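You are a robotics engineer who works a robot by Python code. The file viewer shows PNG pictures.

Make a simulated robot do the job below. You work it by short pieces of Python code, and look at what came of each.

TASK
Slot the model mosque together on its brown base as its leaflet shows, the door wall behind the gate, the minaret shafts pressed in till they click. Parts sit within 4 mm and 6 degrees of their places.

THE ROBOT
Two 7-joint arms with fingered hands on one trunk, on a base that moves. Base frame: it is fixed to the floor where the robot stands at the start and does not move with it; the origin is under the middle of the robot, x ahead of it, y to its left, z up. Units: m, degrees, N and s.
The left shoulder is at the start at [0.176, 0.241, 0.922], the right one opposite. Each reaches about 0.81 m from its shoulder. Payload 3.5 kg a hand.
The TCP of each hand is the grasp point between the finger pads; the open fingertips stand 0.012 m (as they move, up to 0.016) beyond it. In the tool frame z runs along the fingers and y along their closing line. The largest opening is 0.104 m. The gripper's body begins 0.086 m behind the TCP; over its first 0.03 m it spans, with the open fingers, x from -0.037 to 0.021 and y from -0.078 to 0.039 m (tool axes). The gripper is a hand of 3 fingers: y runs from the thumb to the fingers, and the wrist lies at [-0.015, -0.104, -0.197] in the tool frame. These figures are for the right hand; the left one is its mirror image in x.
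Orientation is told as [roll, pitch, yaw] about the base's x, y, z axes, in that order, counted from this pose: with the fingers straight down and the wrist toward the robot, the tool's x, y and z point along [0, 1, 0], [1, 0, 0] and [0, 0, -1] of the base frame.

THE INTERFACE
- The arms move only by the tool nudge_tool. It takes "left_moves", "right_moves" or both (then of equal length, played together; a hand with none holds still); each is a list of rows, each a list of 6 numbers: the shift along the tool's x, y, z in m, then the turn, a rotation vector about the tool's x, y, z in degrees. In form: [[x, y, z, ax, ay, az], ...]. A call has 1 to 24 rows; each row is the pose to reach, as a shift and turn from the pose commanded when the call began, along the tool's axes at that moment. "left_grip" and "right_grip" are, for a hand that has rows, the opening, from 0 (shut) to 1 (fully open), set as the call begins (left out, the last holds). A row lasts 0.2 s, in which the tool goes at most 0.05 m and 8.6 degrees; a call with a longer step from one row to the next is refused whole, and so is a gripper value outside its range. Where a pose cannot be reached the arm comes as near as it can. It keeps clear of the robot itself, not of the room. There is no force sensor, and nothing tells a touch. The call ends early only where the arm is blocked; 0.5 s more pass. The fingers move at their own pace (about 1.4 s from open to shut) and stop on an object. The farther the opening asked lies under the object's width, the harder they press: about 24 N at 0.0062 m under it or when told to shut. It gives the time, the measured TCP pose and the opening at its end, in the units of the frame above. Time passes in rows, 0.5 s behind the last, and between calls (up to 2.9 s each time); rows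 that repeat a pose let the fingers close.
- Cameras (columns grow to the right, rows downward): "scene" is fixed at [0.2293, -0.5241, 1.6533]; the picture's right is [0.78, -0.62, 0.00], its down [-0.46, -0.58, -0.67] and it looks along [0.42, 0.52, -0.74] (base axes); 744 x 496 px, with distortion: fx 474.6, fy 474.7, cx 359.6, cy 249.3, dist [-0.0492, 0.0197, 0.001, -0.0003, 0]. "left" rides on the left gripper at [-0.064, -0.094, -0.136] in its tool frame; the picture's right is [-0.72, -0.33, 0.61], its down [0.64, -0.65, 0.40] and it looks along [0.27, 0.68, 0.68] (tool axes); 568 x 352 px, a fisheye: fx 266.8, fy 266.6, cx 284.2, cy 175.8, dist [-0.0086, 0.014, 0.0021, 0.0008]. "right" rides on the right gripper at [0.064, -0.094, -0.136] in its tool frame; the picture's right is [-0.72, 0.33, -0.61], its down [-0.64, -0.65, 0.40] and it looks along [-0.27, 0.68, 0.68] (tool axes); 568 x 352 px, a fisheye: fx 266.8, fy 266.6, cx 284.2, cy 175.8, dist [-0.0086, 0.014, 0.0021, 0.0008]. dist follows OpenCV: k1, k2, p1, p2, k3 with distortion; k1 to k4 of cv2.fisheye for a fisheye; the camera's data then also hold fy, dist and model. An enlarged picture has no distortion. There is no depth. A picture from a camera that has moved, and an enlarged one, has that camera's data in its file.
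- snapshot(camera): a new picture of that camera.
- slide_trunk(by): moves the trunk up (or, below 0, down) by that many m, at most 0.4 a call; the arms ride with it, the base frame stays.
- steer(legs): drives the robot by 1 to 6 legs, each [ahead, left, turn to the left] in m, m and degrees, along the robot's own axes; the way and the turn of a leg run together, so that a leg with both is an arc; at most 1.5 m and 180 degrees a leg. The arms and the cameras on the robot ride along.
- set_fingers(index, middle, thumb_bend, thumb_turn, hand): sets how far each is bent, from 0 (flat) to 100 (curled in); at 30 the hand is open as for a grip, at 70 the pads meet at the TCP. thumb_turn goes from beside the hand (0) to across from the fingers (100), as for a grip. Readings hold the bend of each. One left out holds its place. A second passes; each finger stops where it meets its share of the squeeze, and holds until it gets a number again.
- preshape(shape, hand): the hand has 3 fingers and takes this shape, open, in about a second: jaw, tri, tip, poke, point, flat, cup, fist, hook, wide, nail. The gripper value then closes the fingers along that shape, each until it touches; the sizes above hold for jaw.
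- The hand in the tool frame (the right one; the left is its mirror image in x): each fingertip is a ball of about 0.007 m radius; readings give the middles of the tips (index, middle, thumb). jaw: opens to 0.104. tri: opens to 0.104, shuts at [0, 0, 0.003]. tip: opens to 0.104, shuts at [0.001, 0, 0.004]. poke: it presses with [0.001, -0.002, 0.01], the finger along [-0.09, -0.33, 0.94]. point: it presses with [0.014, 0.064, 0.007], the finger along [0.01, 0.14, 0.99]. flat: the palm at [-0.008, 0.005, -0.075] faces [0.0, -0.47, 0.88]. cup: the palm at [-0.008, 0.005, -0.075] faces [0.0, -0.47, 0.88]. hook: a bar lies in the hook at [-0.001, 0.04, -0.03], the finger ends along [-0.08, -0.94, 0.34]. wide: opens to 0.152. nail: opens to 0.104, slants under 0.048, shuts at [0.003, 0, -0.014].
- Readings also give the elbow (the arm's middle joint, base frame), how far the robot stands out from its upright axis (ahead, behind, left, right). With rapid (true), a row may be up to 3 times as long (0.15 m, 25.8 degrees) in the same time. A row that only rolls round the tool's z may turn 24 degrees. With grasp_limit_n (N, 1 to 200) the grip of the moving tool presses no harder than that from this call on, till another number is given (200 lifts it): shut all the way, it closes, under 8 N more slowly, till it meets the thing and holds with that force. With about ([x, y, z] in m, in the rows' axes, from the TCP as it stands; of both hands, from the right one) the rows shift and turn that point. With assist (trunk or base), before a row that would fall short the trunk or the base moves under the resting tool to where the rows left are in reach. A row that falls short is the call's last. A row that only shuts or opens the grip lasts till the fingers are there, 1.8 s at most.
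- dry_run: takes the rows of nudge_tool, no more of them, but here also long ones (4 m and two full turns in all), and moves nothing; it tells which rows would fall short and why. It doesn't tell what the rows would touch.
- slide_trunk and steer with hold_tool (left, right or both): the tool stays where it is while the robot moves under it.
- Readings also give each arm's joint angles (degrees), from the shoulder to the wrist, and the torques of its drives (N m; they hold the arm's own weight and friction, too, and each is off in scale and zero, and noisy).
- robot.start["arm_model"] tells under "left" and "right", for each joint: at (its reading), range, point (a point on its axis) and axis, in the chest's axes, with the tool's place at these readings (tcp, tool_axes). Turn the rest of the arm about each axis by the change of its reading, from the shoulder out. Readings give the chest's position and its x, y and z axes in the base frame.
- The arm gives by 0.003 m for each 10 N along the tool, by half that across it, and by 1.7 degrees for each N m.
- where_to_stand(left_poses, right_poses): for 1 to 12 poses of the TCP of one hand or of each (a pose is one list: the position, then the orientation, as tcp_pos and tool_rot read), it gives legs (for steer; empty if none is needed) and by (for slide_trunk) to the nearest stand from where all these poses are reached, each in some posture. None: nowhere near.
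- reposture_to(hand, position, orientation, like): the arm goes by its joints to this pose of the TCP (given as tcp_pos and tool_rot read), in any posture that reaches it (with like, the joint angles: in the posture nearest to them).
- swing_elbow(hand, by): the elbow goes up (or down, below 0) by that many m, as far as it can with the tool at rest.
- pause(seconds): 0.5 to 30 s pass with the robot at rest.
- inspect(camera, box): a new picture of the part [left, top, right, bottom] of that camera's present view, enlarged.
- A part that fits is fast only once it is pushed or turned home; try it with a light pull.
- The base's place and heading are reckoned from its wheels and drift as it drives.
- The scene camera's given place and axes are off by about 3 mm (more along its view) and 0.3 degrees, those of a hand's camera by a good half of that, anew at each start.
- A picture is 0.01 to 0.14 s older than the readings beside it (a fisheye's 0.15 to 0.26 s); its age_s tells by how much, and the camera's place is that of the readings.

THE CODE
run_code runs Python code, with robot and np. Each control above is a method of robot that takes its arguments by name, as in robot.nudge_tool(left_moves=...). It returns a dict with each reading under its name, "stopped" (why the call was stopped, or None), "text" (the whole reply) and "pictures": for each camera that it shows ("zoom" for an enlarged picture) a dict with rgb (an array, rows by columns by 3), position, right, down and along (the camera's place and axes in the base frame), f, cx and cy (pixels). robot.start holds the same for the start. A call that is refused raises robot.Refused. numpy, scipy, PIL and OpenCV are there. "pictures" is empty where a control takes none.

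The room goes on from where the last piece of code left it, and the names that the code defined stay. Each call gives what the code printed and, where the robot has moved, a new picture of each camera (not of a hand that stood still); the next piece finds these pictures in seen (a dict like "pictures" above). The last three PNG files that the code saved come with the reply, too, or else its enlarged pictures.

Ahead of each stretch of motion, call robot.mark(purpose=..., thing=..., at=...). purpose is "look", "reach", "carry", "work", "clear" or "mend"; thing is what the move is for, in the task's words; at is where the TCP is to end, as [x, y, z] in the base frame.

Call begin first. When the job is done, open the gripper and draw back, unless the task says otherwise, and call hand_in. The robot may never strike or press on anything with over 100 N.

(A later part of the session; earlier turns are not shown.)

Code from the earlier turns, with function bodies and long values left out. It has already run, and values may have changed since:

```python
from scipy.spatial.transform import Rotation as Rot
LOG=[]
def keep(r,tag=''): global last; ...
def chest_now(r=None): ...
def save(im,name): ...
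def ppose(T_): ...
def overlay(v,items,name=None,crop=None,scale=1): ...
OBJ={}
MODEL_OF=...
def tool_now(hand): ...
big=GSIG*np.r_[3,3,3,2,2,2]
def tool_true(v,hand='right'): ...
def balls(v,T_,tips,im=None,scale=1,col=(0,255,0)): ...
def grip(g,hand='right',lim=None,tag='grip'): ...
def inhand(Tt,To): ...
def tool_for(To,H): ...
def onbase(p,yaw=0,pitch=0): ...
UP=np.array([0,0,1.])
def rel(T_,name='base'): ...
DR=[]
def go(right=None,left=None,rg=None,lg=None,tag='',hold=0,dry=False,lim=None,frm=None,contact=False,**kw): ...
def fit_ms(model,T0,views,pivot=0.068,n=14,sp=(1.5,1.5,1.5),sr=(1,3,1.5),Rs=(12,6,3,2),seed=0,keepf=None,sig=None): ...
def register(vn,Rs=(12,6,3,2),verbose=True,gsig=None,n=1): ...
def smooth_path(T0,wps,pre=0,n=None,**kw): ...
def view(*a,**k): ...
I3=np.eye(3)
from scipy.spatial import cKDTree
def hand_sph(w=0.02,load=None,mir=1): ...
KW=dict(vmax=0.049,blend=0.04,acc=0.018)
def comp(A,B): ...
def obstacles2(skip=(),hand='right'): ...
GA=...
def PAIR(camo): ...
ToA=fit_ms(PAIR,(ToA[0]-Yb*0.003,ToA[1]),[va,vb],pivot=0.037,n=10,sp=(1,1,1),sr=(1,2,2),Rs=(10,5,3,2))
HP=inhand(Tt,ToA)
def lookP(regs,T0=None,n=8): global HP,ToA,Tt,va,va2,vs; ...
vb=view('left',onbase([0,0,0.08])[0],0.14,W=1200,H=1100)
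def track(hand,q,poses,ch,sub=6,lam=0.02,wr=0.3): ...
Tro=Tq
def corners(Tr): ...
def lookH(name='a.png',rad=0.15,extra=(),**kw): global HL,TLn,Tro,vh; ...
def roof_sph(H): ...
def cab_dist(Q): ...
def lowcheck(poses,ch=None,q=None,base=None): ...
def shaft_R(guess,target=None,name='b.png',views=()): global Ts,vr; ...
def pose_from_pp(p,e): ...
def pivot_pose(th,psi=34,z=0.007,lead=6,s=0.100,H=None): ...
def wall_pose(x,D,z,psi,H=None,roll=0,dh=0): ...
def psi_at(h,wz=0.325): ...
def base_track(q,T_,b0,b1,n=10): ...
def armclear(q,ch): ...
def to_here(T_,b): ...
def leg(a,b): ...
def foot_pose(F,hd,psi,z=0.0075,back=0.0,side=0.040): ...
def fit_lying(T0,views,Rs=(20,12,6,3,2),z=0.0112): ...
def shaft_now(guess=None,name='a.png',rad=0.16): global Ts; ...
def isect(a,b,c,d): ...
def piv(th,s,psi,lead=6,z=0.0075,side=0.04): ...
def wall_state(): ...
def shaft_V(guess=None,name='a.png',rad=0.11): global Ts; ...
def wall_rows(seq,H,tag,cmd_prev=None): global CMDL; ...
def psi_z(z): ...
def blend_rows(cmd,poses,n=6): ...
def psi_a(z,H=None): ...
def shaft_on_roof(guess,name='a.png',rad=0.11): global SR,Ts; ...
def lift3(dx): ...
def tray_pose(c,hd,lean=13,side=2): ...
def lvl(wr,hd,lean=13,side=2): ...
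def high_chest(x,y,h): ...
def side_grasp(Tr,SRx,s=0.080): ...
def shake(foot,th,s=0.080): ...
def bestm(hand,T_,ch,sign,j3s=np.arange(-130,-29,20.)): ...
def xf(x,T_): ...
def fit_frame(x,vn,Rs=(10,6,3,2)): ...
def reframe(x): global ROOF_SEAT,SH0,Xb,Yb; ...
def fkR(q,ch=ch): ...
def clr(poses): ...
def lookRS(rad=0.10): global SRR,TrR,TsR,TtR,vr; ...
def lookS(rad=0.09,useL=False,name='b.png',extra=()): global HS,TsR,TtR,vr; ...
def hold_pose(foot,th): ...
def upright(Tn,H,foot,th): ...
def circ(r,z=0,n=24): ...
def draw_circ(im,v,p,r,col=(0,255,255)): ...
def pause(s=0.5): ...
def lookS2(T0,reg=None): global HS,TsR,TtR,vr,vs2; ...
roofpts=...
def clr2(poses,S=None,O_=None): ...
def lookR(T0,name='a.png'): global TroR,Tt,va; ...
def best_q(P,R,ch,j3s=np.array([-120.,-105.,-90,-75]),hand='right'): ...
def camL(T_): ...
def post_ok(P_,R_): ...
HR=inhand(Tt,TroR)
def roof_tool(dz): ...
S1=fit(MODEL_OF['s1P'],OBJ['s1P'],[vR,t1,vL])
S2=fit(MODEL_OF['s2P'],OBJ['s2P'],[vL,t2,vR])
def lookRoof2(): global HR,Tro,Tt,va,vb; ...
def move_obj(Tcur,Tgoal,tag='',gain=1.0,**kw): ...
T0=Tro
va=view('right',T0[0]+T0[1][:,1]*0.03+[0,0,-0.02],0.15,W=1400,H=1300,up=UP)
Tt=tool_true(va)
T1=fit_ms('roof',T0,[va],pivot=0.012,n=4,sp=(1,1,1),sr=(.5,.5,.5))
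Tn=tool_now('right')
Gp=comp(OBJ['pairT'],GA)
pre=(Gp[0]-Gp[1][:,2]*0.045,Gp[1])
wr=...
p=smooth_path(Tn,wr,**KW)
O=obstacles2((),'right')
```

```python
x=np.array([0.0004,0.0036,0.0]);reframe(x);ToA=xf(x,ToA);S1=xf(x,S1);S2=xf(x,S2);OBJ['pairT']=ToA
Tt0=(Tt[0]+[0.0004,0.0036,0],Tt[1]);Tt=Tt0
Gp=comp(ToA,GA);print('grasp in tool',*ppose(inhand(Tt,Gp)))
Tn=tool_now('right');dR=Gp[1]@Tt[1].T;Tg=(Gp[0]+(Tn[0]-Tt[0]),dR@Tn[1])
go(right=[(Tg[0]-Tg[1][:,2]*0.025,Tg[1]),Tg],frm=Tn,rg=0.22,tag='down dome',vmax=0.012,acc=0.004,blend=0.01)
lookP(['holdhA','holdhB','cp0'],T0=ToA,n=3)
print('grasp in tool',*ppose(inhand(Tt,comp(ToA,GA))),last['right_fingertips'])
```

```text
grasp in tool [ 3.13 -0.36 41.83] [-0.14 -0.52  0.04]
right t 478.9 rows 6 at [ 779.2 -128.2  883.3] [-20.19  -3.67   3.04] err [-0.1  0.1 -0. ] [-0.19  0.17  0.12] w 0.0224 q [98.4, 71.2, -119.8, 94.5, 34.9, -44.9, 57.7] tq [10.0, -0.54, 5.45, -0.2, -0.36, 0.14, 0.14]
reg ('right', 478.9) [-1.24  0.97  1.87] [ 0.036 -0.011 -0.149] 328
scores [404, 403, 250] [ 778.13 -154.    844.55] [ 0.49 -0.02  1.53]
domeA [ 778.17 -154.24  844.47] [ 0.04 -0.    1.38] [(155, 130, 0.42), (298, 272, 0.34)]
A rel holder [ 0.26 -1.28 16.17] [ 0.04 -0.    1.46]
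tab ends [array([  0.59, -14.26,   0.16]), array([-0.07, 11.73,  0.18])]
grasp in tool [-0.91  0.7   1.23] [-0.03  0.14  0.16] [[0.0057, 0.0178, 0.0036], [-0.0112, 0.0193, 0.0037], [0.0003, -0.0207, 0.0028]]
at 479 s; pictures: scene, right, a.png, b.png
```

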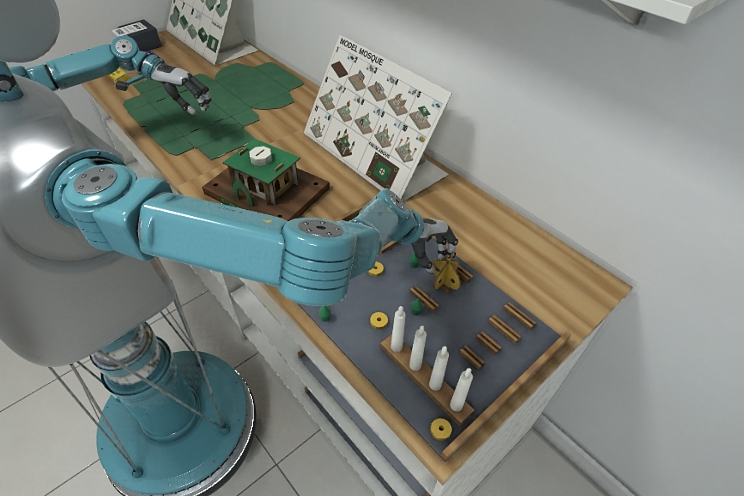

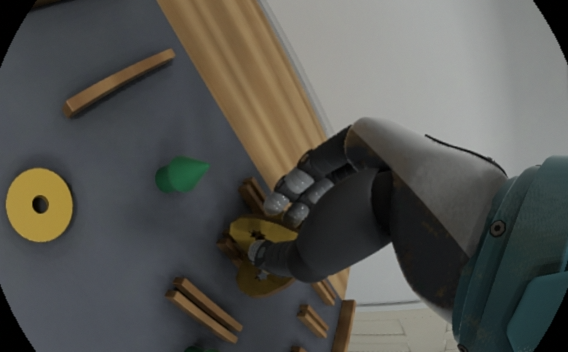

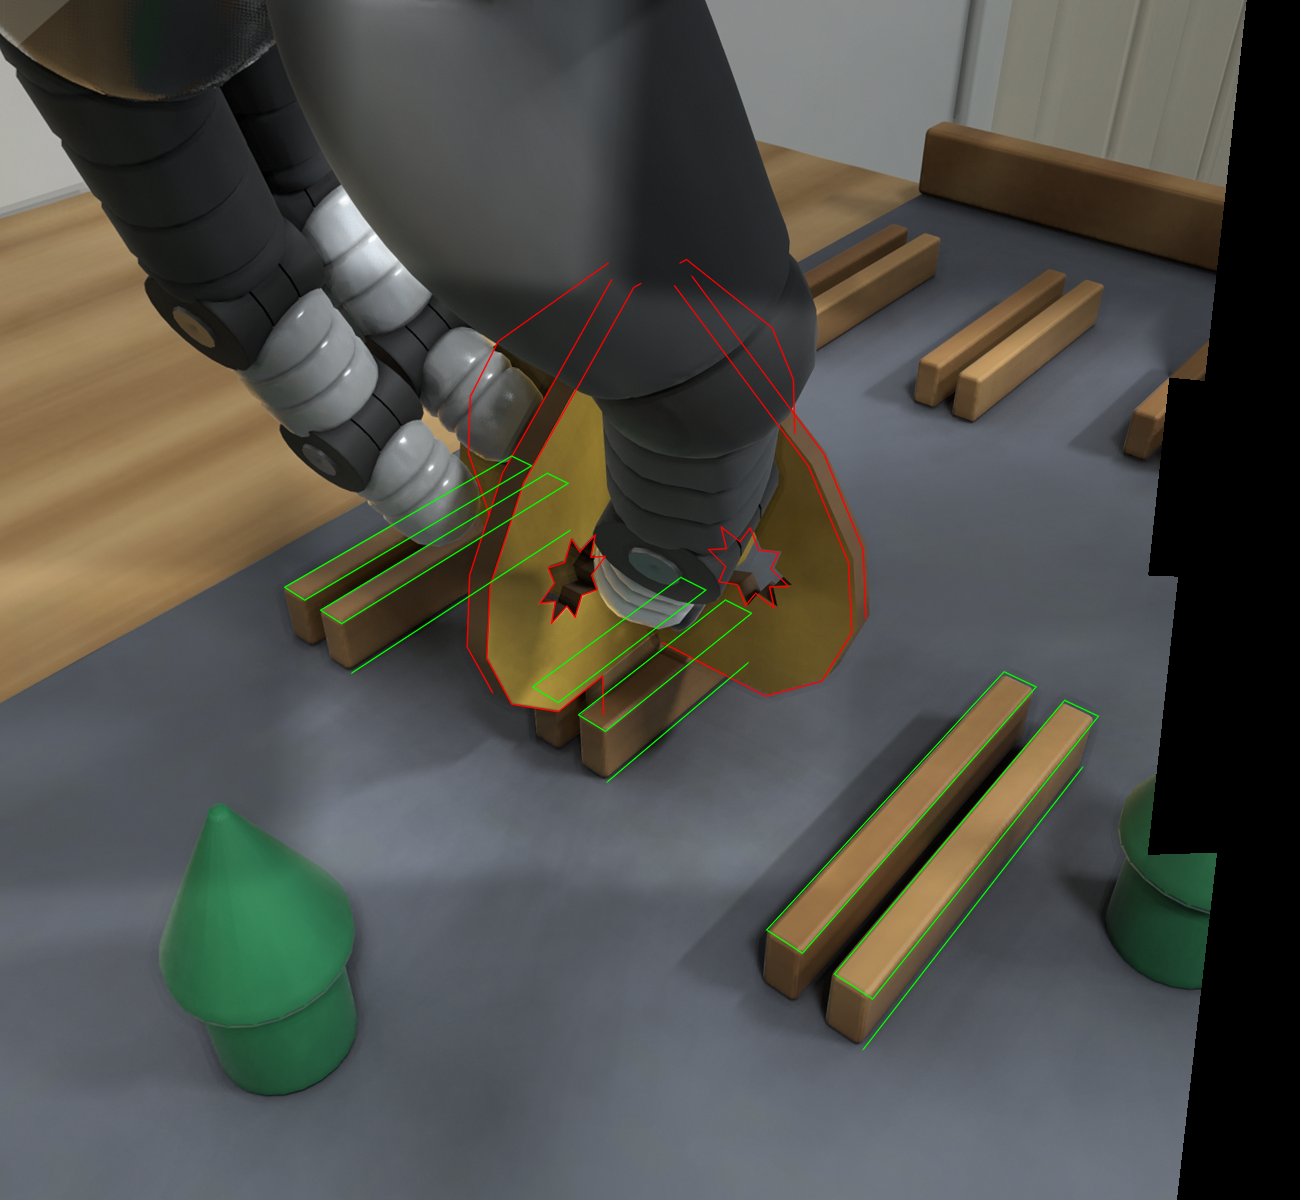

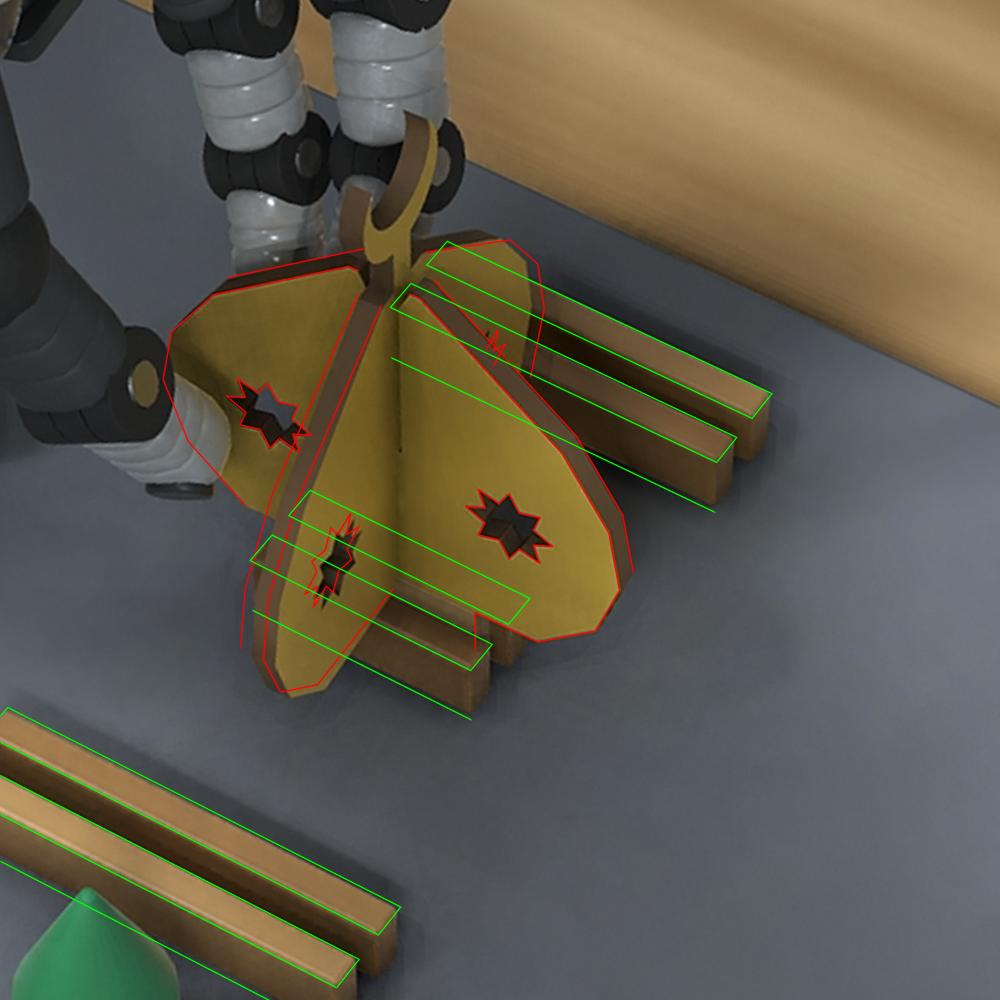

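```python
r=keep(robot.nudge_tool(right_moves=[[-0.0006,0.0005,0.0009,0,0,0]]*5,right_grip=0.0,grasp_limit_n=12),'grip pair');print(r['right_width'],r['right_fingertips'])
pause();print(last['right_fingertips'])
lookP(['holdhA','holdhB','cp0'],T0=ToA,n=3)
print('HP',*ppose(HP),'nominal',*ppose(inhand(GA,(np.zeros(3),I3))))
for t in np.array(last['right_fingertips']): print(np.round(ToA[1].T@(Tt[0]+Tt[1]@t-ToA[0])*1000,1))
```

```text
0.0 [[0.0067, 0.0062, 0.005], [-0.0109, 0.0068, 0.0041], [-0.0005, -0.0073, 0.0037]]
[[0.0067, 0.0062, 0.005], [-0.0093, 0.0069, 0.0041], [-0.0005, -0.0073, 0.0037]]
reg ('right', 480.9) [-0.05 -0.33 -0.3 ] [ 0.05   0.03  -0.105] 322
scores [393, 392, 254] [ 778.03 -153.89  844.65] [ 0.3  -0.99  1.56]
domeA [ 778.09 -153.99  844.52] [ 0.08 -0.96  1.5 ] [(141, 113, 0.53), (285, 258, 0.37)]
A rel holder [ 0.18 -1.03 16.22] [ 0.08 -0.96  1.57]
tab ends [array([  0.81, -14.  ,   0.21]), array([ 0.09, 11.99,  0.25])]
HP [-9.65 -4.57 45.09] [-159.82   -3.11   90.24] nominal [-10.37  -4.21  46.04] [-160.   -4.   90.]
[ 8.5 29.4 32.5]
[ 9.2 14.7 38.9]
[-5.  22.8 35.5]
at 481 s; pictures: scene, right, a.png, b.png
```

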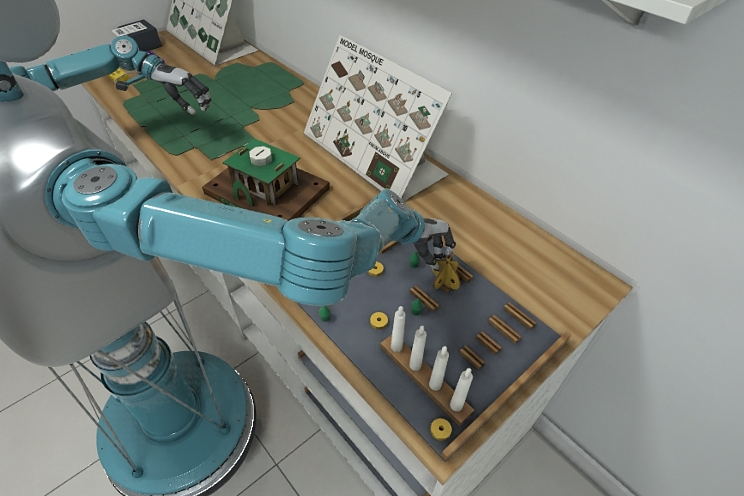

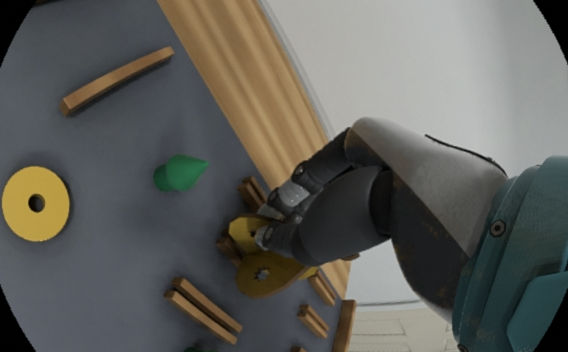

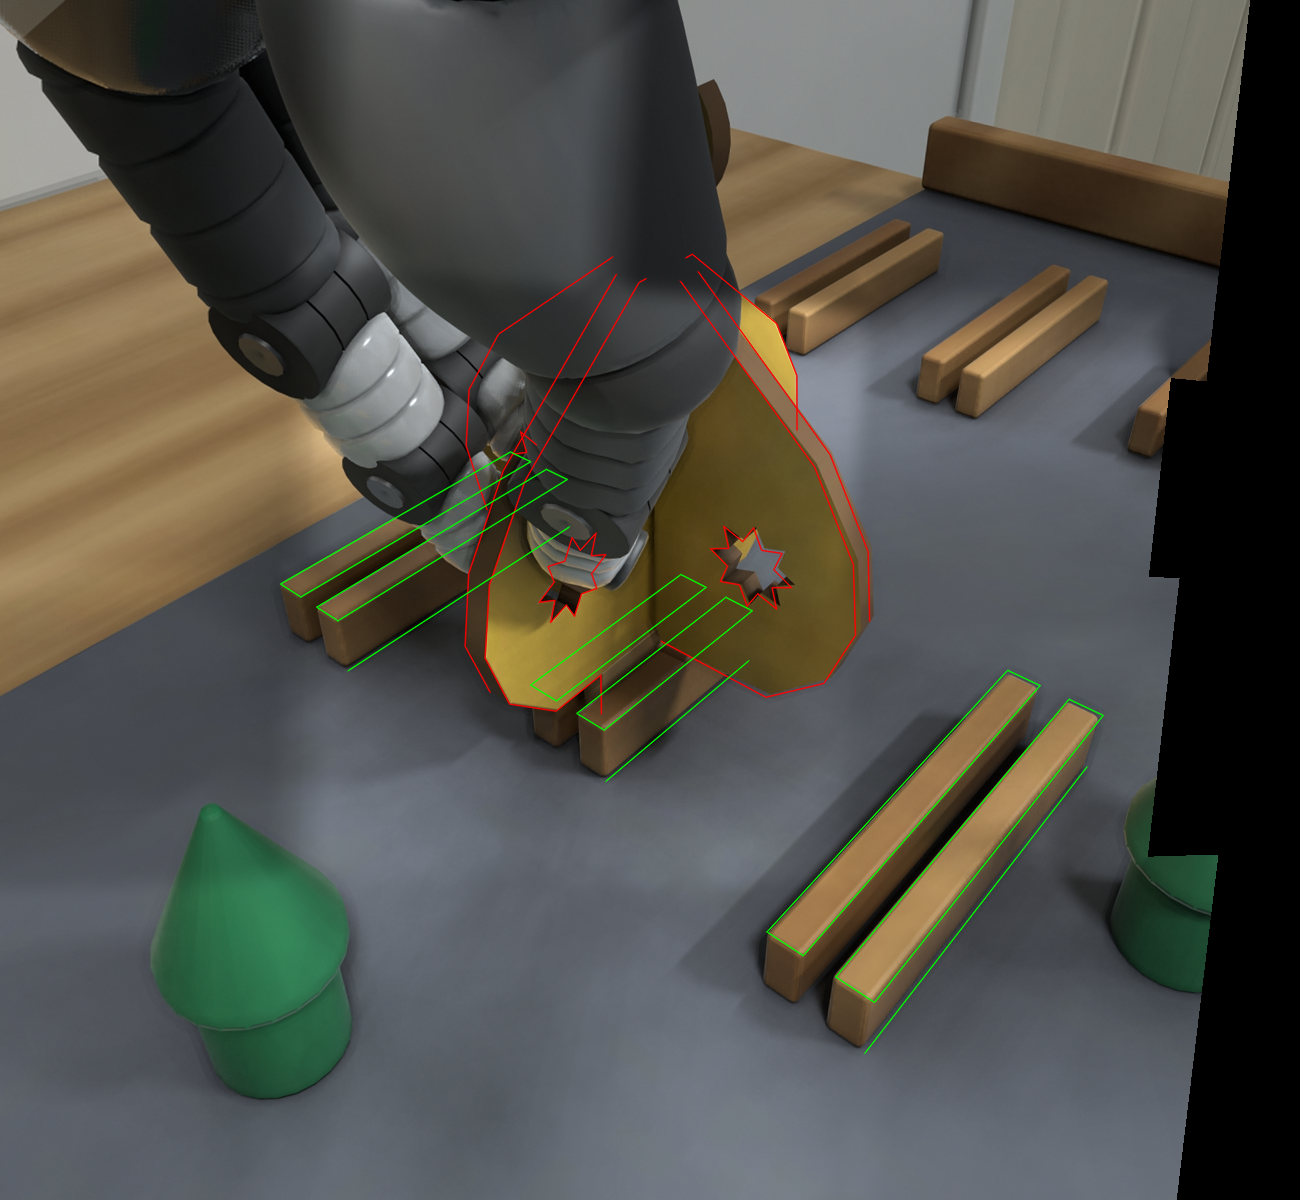

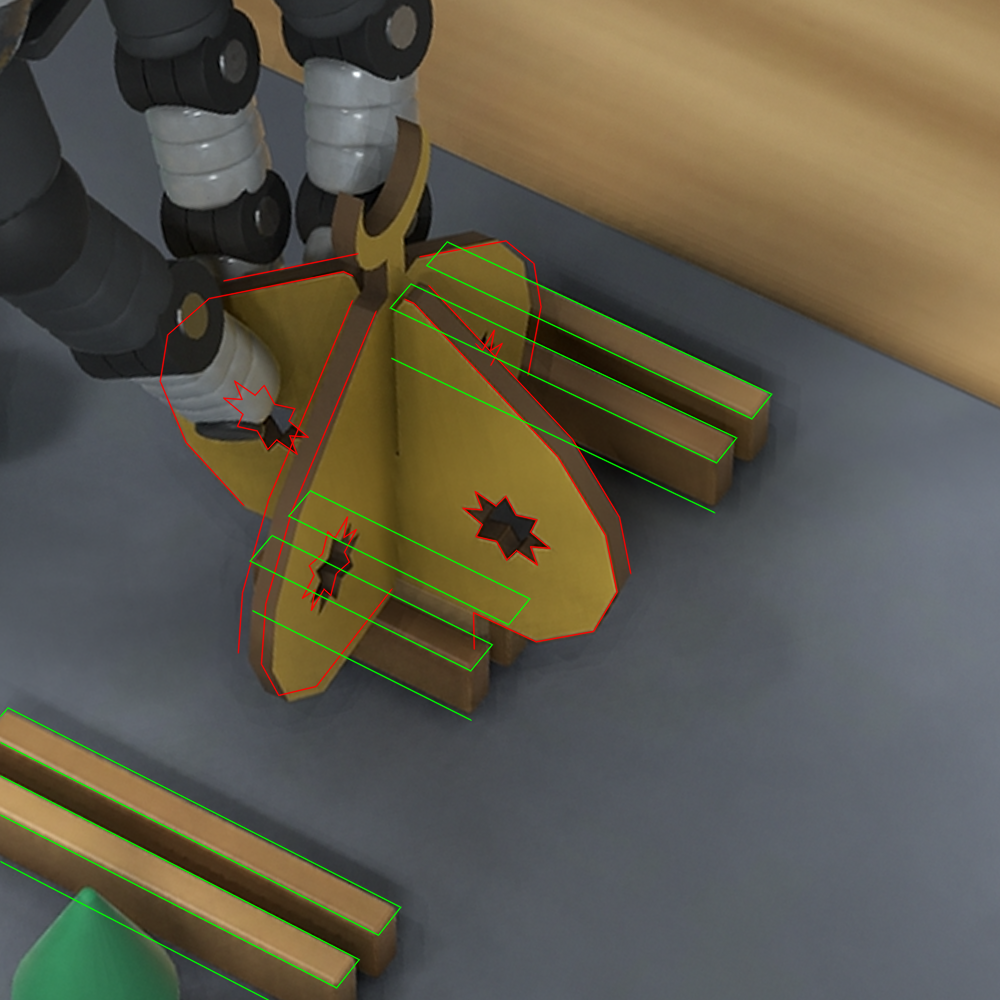

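```python
Tn=tool_now('right')
robot.mark(purpose='mend',thing='dome plates',at=[float(x) for x in comp(onbase([0,0,0.102],yaw=90),GA)[0]])
go(right=[(Tn[0]+[0,0,0.028],Tn[1])],frm=Tn,tag='lift pair',vmax=0.008,acc=0.003);pause()
print(last['right_fingertips'])
lookP(['holdhA','holdhB','cp0'],n=8)
print('HP',*ppose(HP))
```

```text
right t 482.1 rows 5 at [ 779.6 -128.1  911.7] [-20.11  -3.8    3.  ] err [ 0.4  0.8 -0.4] [0.1  0.03 0.1 ] w 0.0 q [101.7, 73.2, -118.2, 96.6, 38.9, -47.6, 52.5] tq [10.12, -0.45, 5.8, 0.02, -0.38, 0.09, 0.13]
[[0.0067, 0.0062, 0.005], [-0.0093, 0.0069, 0.0041], [0.0002, -0.0075, 0.0032]]
reg ('right', 482.6) [-0.46 -0.45  0.49] [-0.011  0.167 -0.092] 438
scores [341, 267, 224, 217, 203, 200] [ 777.71 -154.49  872.56] [0.2  1.23 4.03]
domeA [ 777.73 -154.3   872.11] [0.01 1.45 4.49] [(128, 97, 0.71), (308, 287, 0.22)]
A rel holder [-0.17 -1.34 43.81] [0.01 1.45 4.56]
tab ends [array([  0.46, -14.33,  27.81]), array([-1.61, 11.59, 27.82])]
HP [-10.12  -4.79  45.83] [-159.7    -4.22   86.74]
at 483 s; pictures: scene, right, a.png, b.png
```

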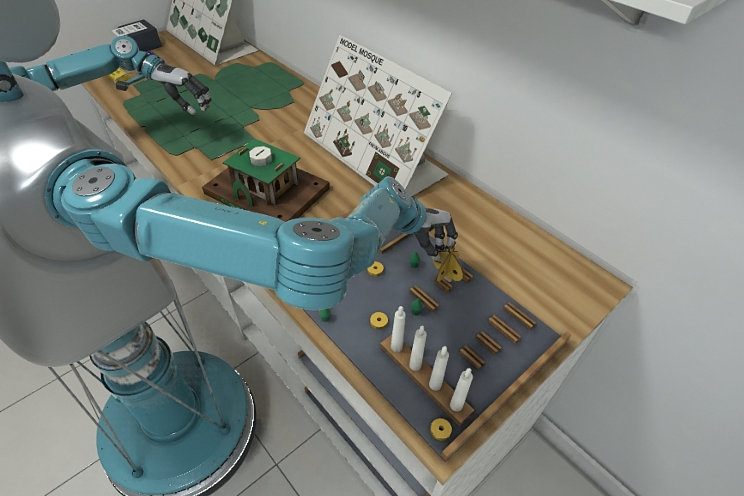

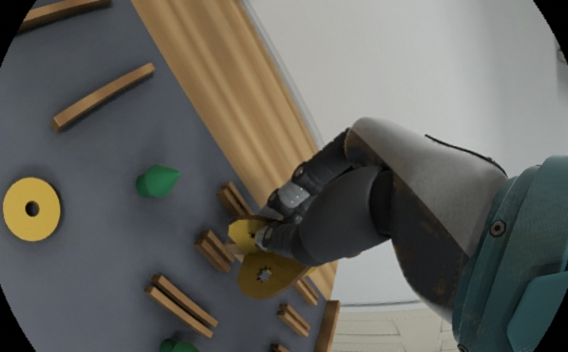

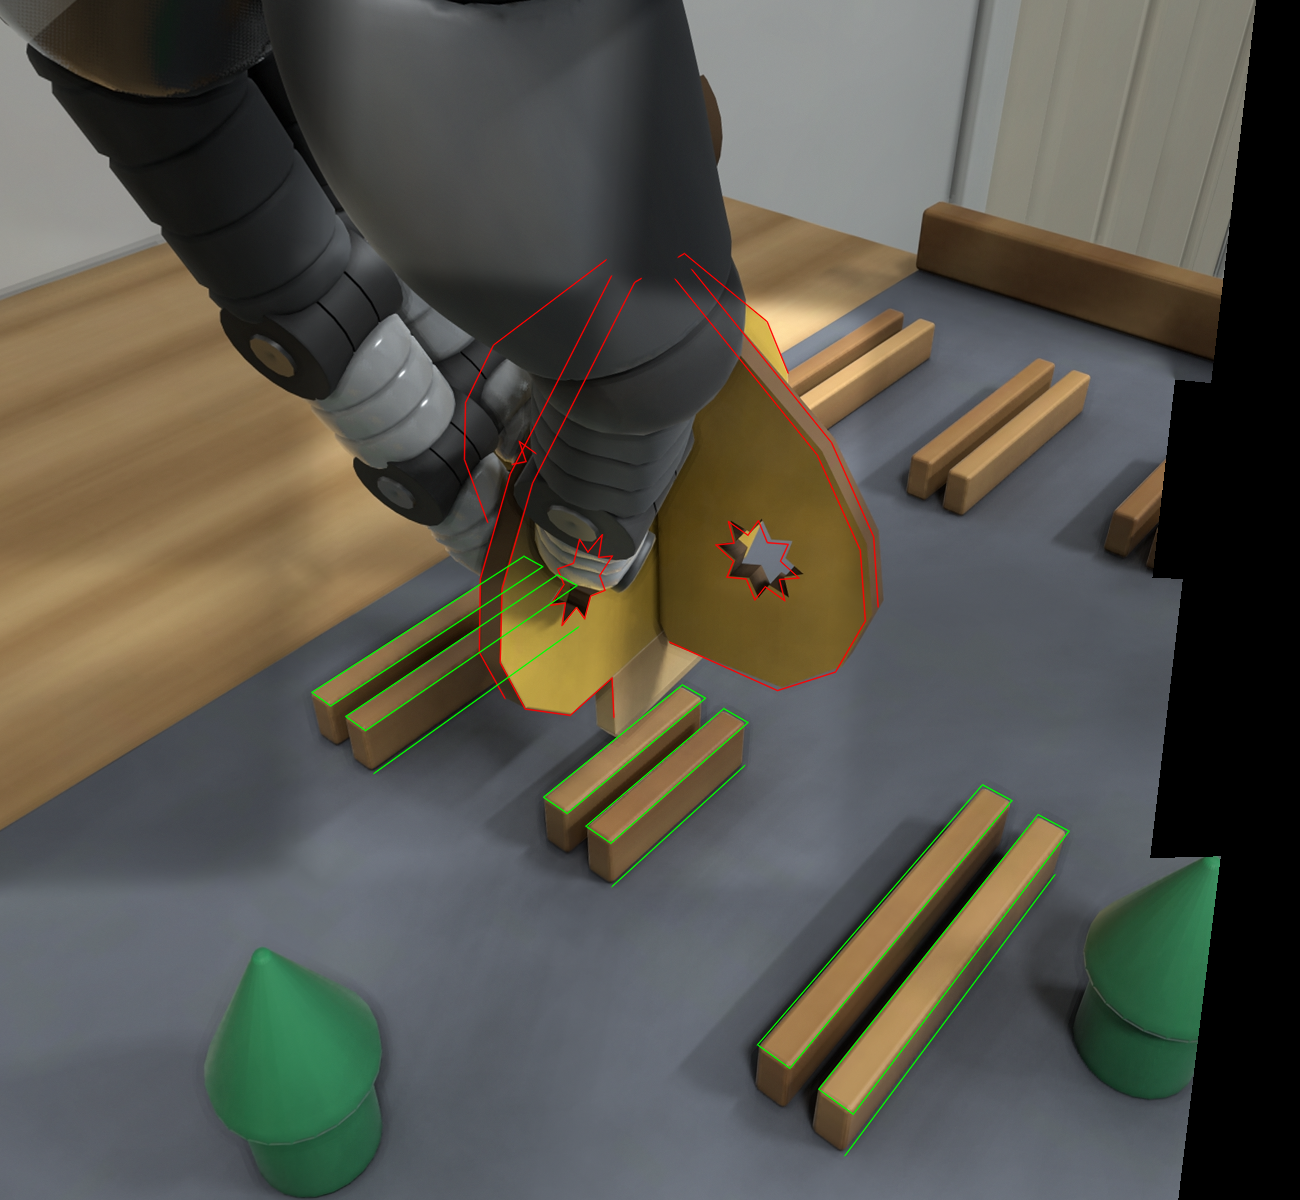

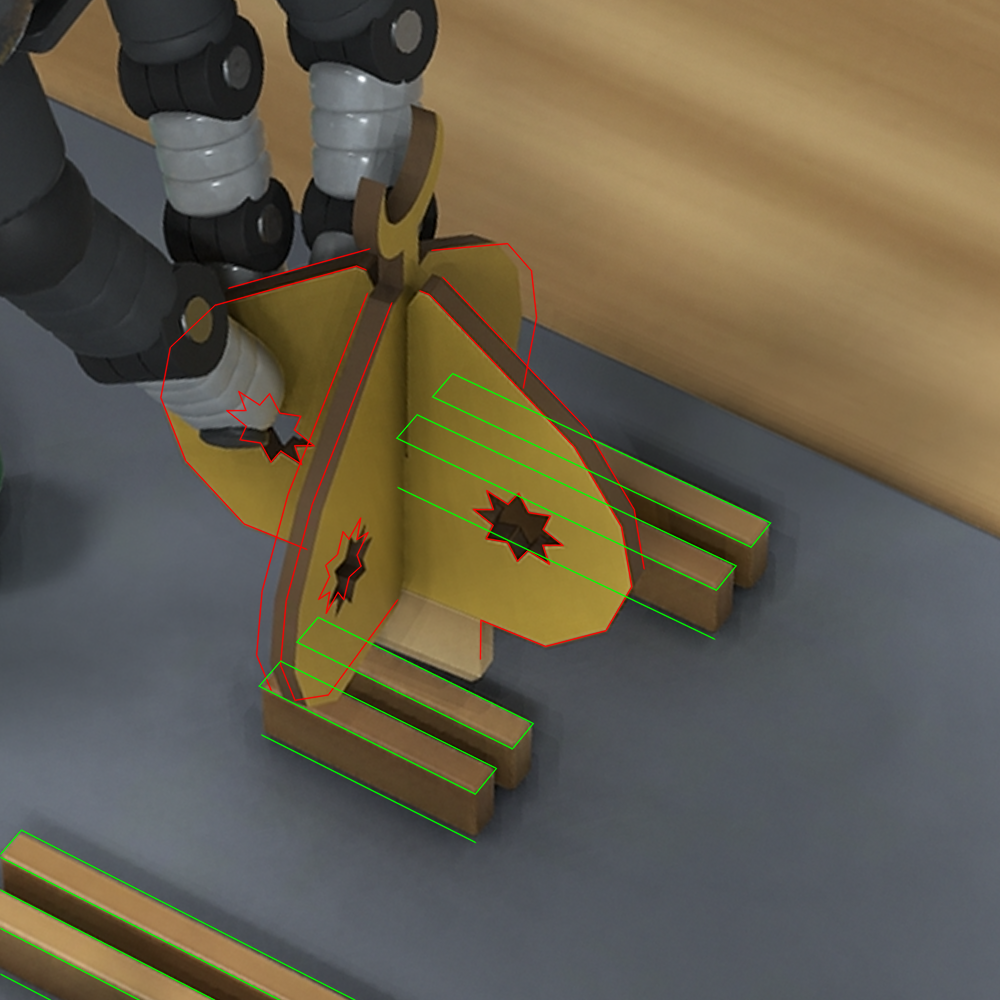

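```python
OBJ.pop('pairT',None);MODEL_OF['roofP']='roof'
def on_roof(dz,yaw=0,dx=0,dy=0):
    Tr=OBJ['roofP'];return Tr[0]+Tr[1]@np.array([dx,dy,0.022+dz]),Tr[1]@Rot.from_euler('z',90+yaw,degrees=True).as_matrix()
Tn=tool_now('right');H1_=tool_for(on_roof(0.055),HP);H0_=tool_for(on_roof(0.026),HP)
wr=[(Tn[0]+[0,0.01,0.05],Tn[1]),H1_,H0_];kw2=dict(vmax=0.04,wmax=6.5,blend=0.03,acc=0.012)
p=smooth_path(Tn,wr,**kw2);print(len(p),np.round(track('right',last['right_joint angles'],p,chest_now())[-1][0]))
pp=np.array([[0,y,z] for y in(-.013,.013) for z in (-0.016,)]+[[x,y,0.01] for x,y in[(.037,0),(-.037,0),(0,.037),(0,-.037)]])
O['roof']=cKDTree(OBJ['roofP'][0]+roofpts@OBJ['roofP'][1].T)
Sp=np.c_[HP[0]+pp@HP[1].T,np.full(len(pp),0.002)]
print(clr2(smooth_path(Tn,wr,n=60,**kw2),np.r_[hand_sph(0.004),Sp]))
if len(p)<=24:
    go(right=wr,frm=Tn,tag='carry pair',**kw2);pause()
def lookD(n=8):
    global va,vb,Tt,HP,ToA
    Te=comp(tool_now('right'),HP)
    va=view('right',Te[0]+UP*-0.01,0.12,W=1300,H=1200,up=UP);vb=view('left',Te[0]+UP*0.0,0.09,W=1200,H=1100,up=UP)
    register([(va,['roofP','base'])],gsig=big);register([(vb,['roofP'])],gsig=big,n=4);Tt=tool_true(va)
    ToA=fit_ms('domeA',comp(Tt,HP),[va,vb],pivot=0.037,n=n,sp=(1,1,1),sr=(2,2,2),Rs=(10,5,3,2));HP=inhand(Tt,ToA)
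    r_=inhand(on_roof(0),ToA);print('A rel seat',*ppose(r_),'tab ends',[np.round((r_[0]+r_[1]@np.array([0,y,-0.016]))*1000,2) for y in(-.013,.013)])
    it=[(PAIR,ToA),('roof',OBJ['roofP'],(0,255,0))];overlay(va,it,'a.png');overlay(vb,it,'b.png')
lookD()
```

```text
21 [ 109.   32. -109.  109.   94.  -29.  -26.]
{'house': (30, 59), 'gate': (75, 59), 'cp0': (39, 11), 'cp1': (56, 0), 'roof': (8, 59)}
right t 487.3 rows 21 at [ 630.7  367.7 1011.1] [-20.35  -4.95 105.26] err [-3.7 -0.1 -0.7] [-0.09 -0.29  0.21] w 0.0 q [110.4, 32.1, -109.8, 109.7, 94.2, -28.6, -25.3] tq [13.26, 0.6, 5.89, -0.21, 0.03, 0.64, 0.15]
reg ('right', 487.8) [ 0.78  1.23 -0.43] [ 0.034  0.053 -0.114] 570
reg ('left', 487.8) [ 1.49 -0.08  1.43] [ 0.096  0.065 -0.09 ] 478
scores [386, 386, 386, 386, 386, 386] [655.95 373.25 971.15] [  0.02   0.44 106.58]
A rel seat [ 1.05  2.99 25.21] [ 0.01  0.47 -0.05] tab ends [array([  0.9 , -10.  ,   9.21]), array([ 0.93, 16.  ,  9.21])]
at 488 s; pictures: scene, right, a.png, b.png
```

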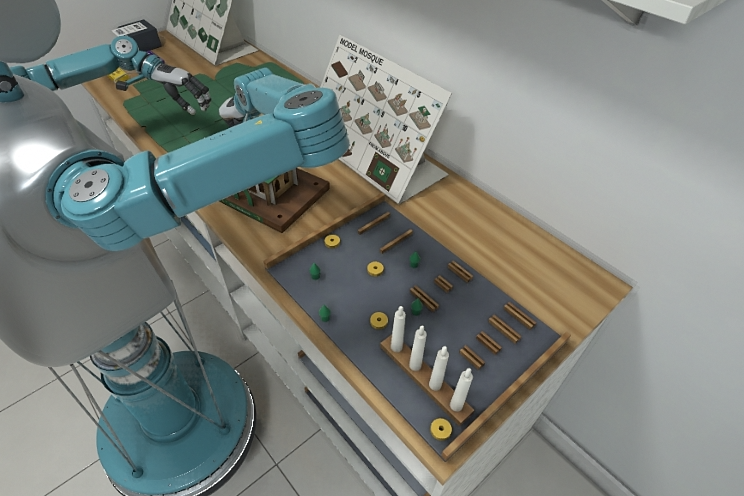

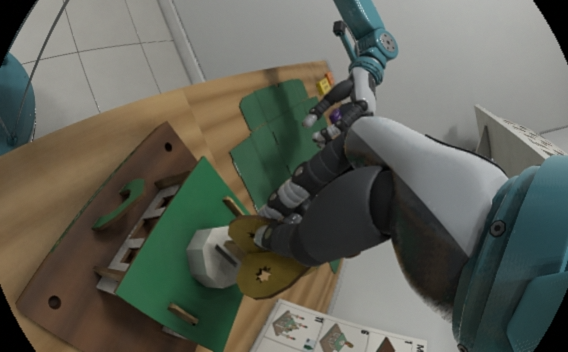

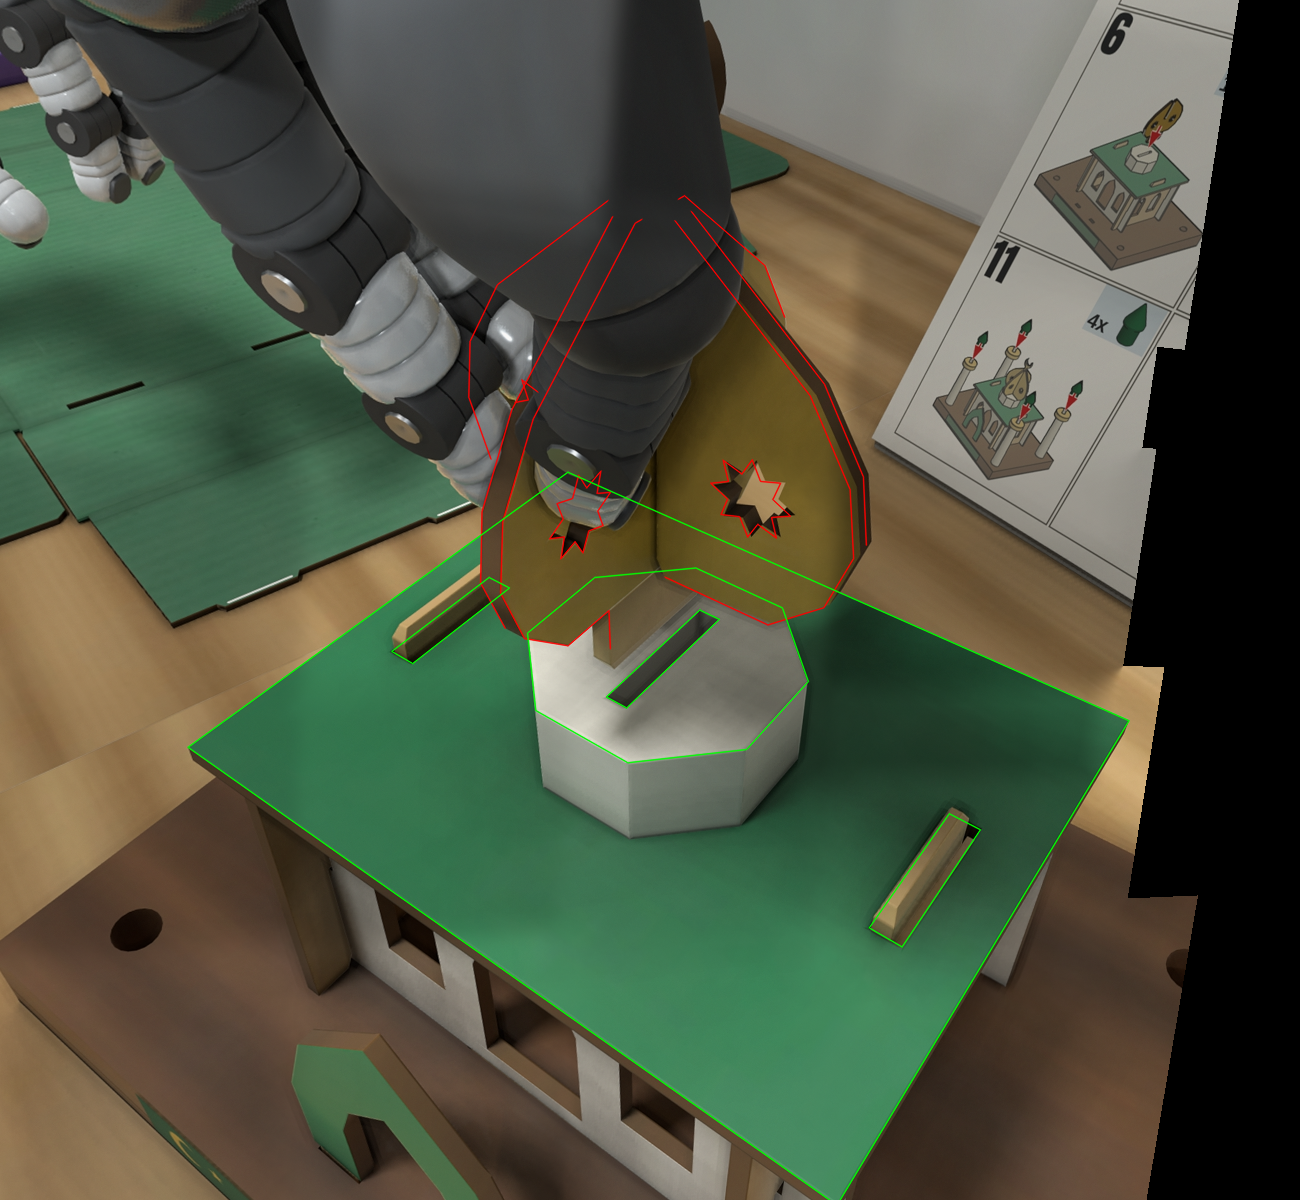

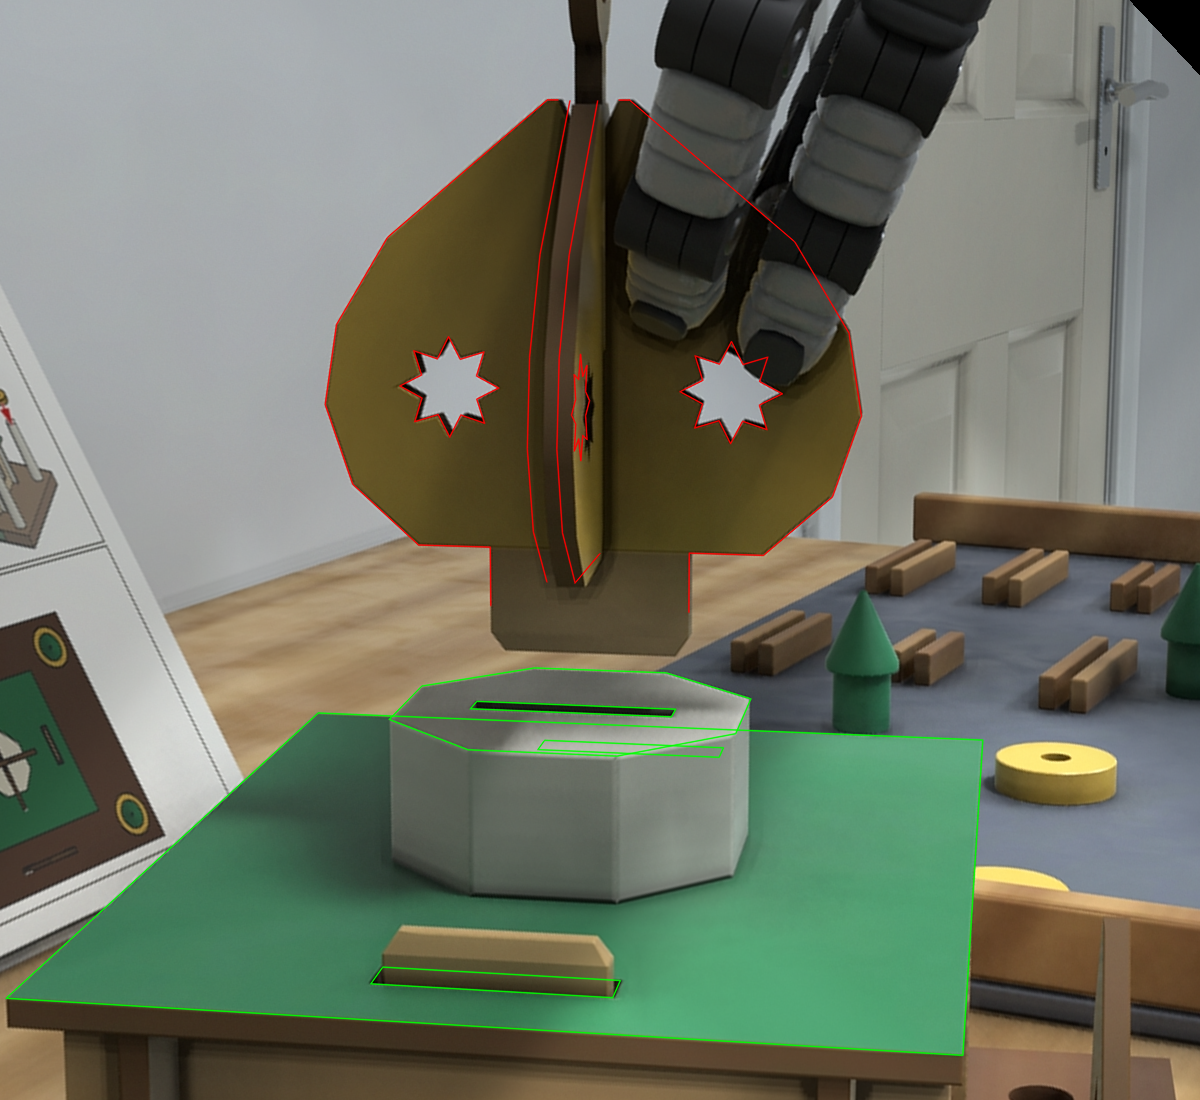

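```python
move_obj(ToA,on_roof(0.0178,yaw=-0.8),tag='align pair');pause()
lookD(n=3)
```

```text
right t 488.4 rows 2 at [ 634.3  365.7 1003.4] [-20.01  -5.27 104.62] err [ 0.5 -1.4 -0.2] [-0.21  0.29  0.16] w 0.0 q [109.1, 32.2, -110.0, 108.8, 93.9, -27.9, -25.8] tq [13.01, -0.41, 6.08, -0.4, 0.1, 0.66, 0.15]
reg ('right', 488.9) [ 1.04  1.85 -0.55] [ 0.108  0.039 -0.094] 567
reg ('left', 488.9) [ 1.29 -0.65  1.21] [ 0.093  0.034 -0.042] 473
scores [390, 390, 390] [659.43 372.69 963.42] [  0.29   0.01 105.98]
A rel seat [-0.49 -0.18 17.48] [ 0.28  0.05 -0.65] tab ends [array([ -0.65, -13.1 ,   1.42]), array([-0.36, 12.89,  1.55])]
at 489 s; pictures: scene, right, a.png, b.png
```

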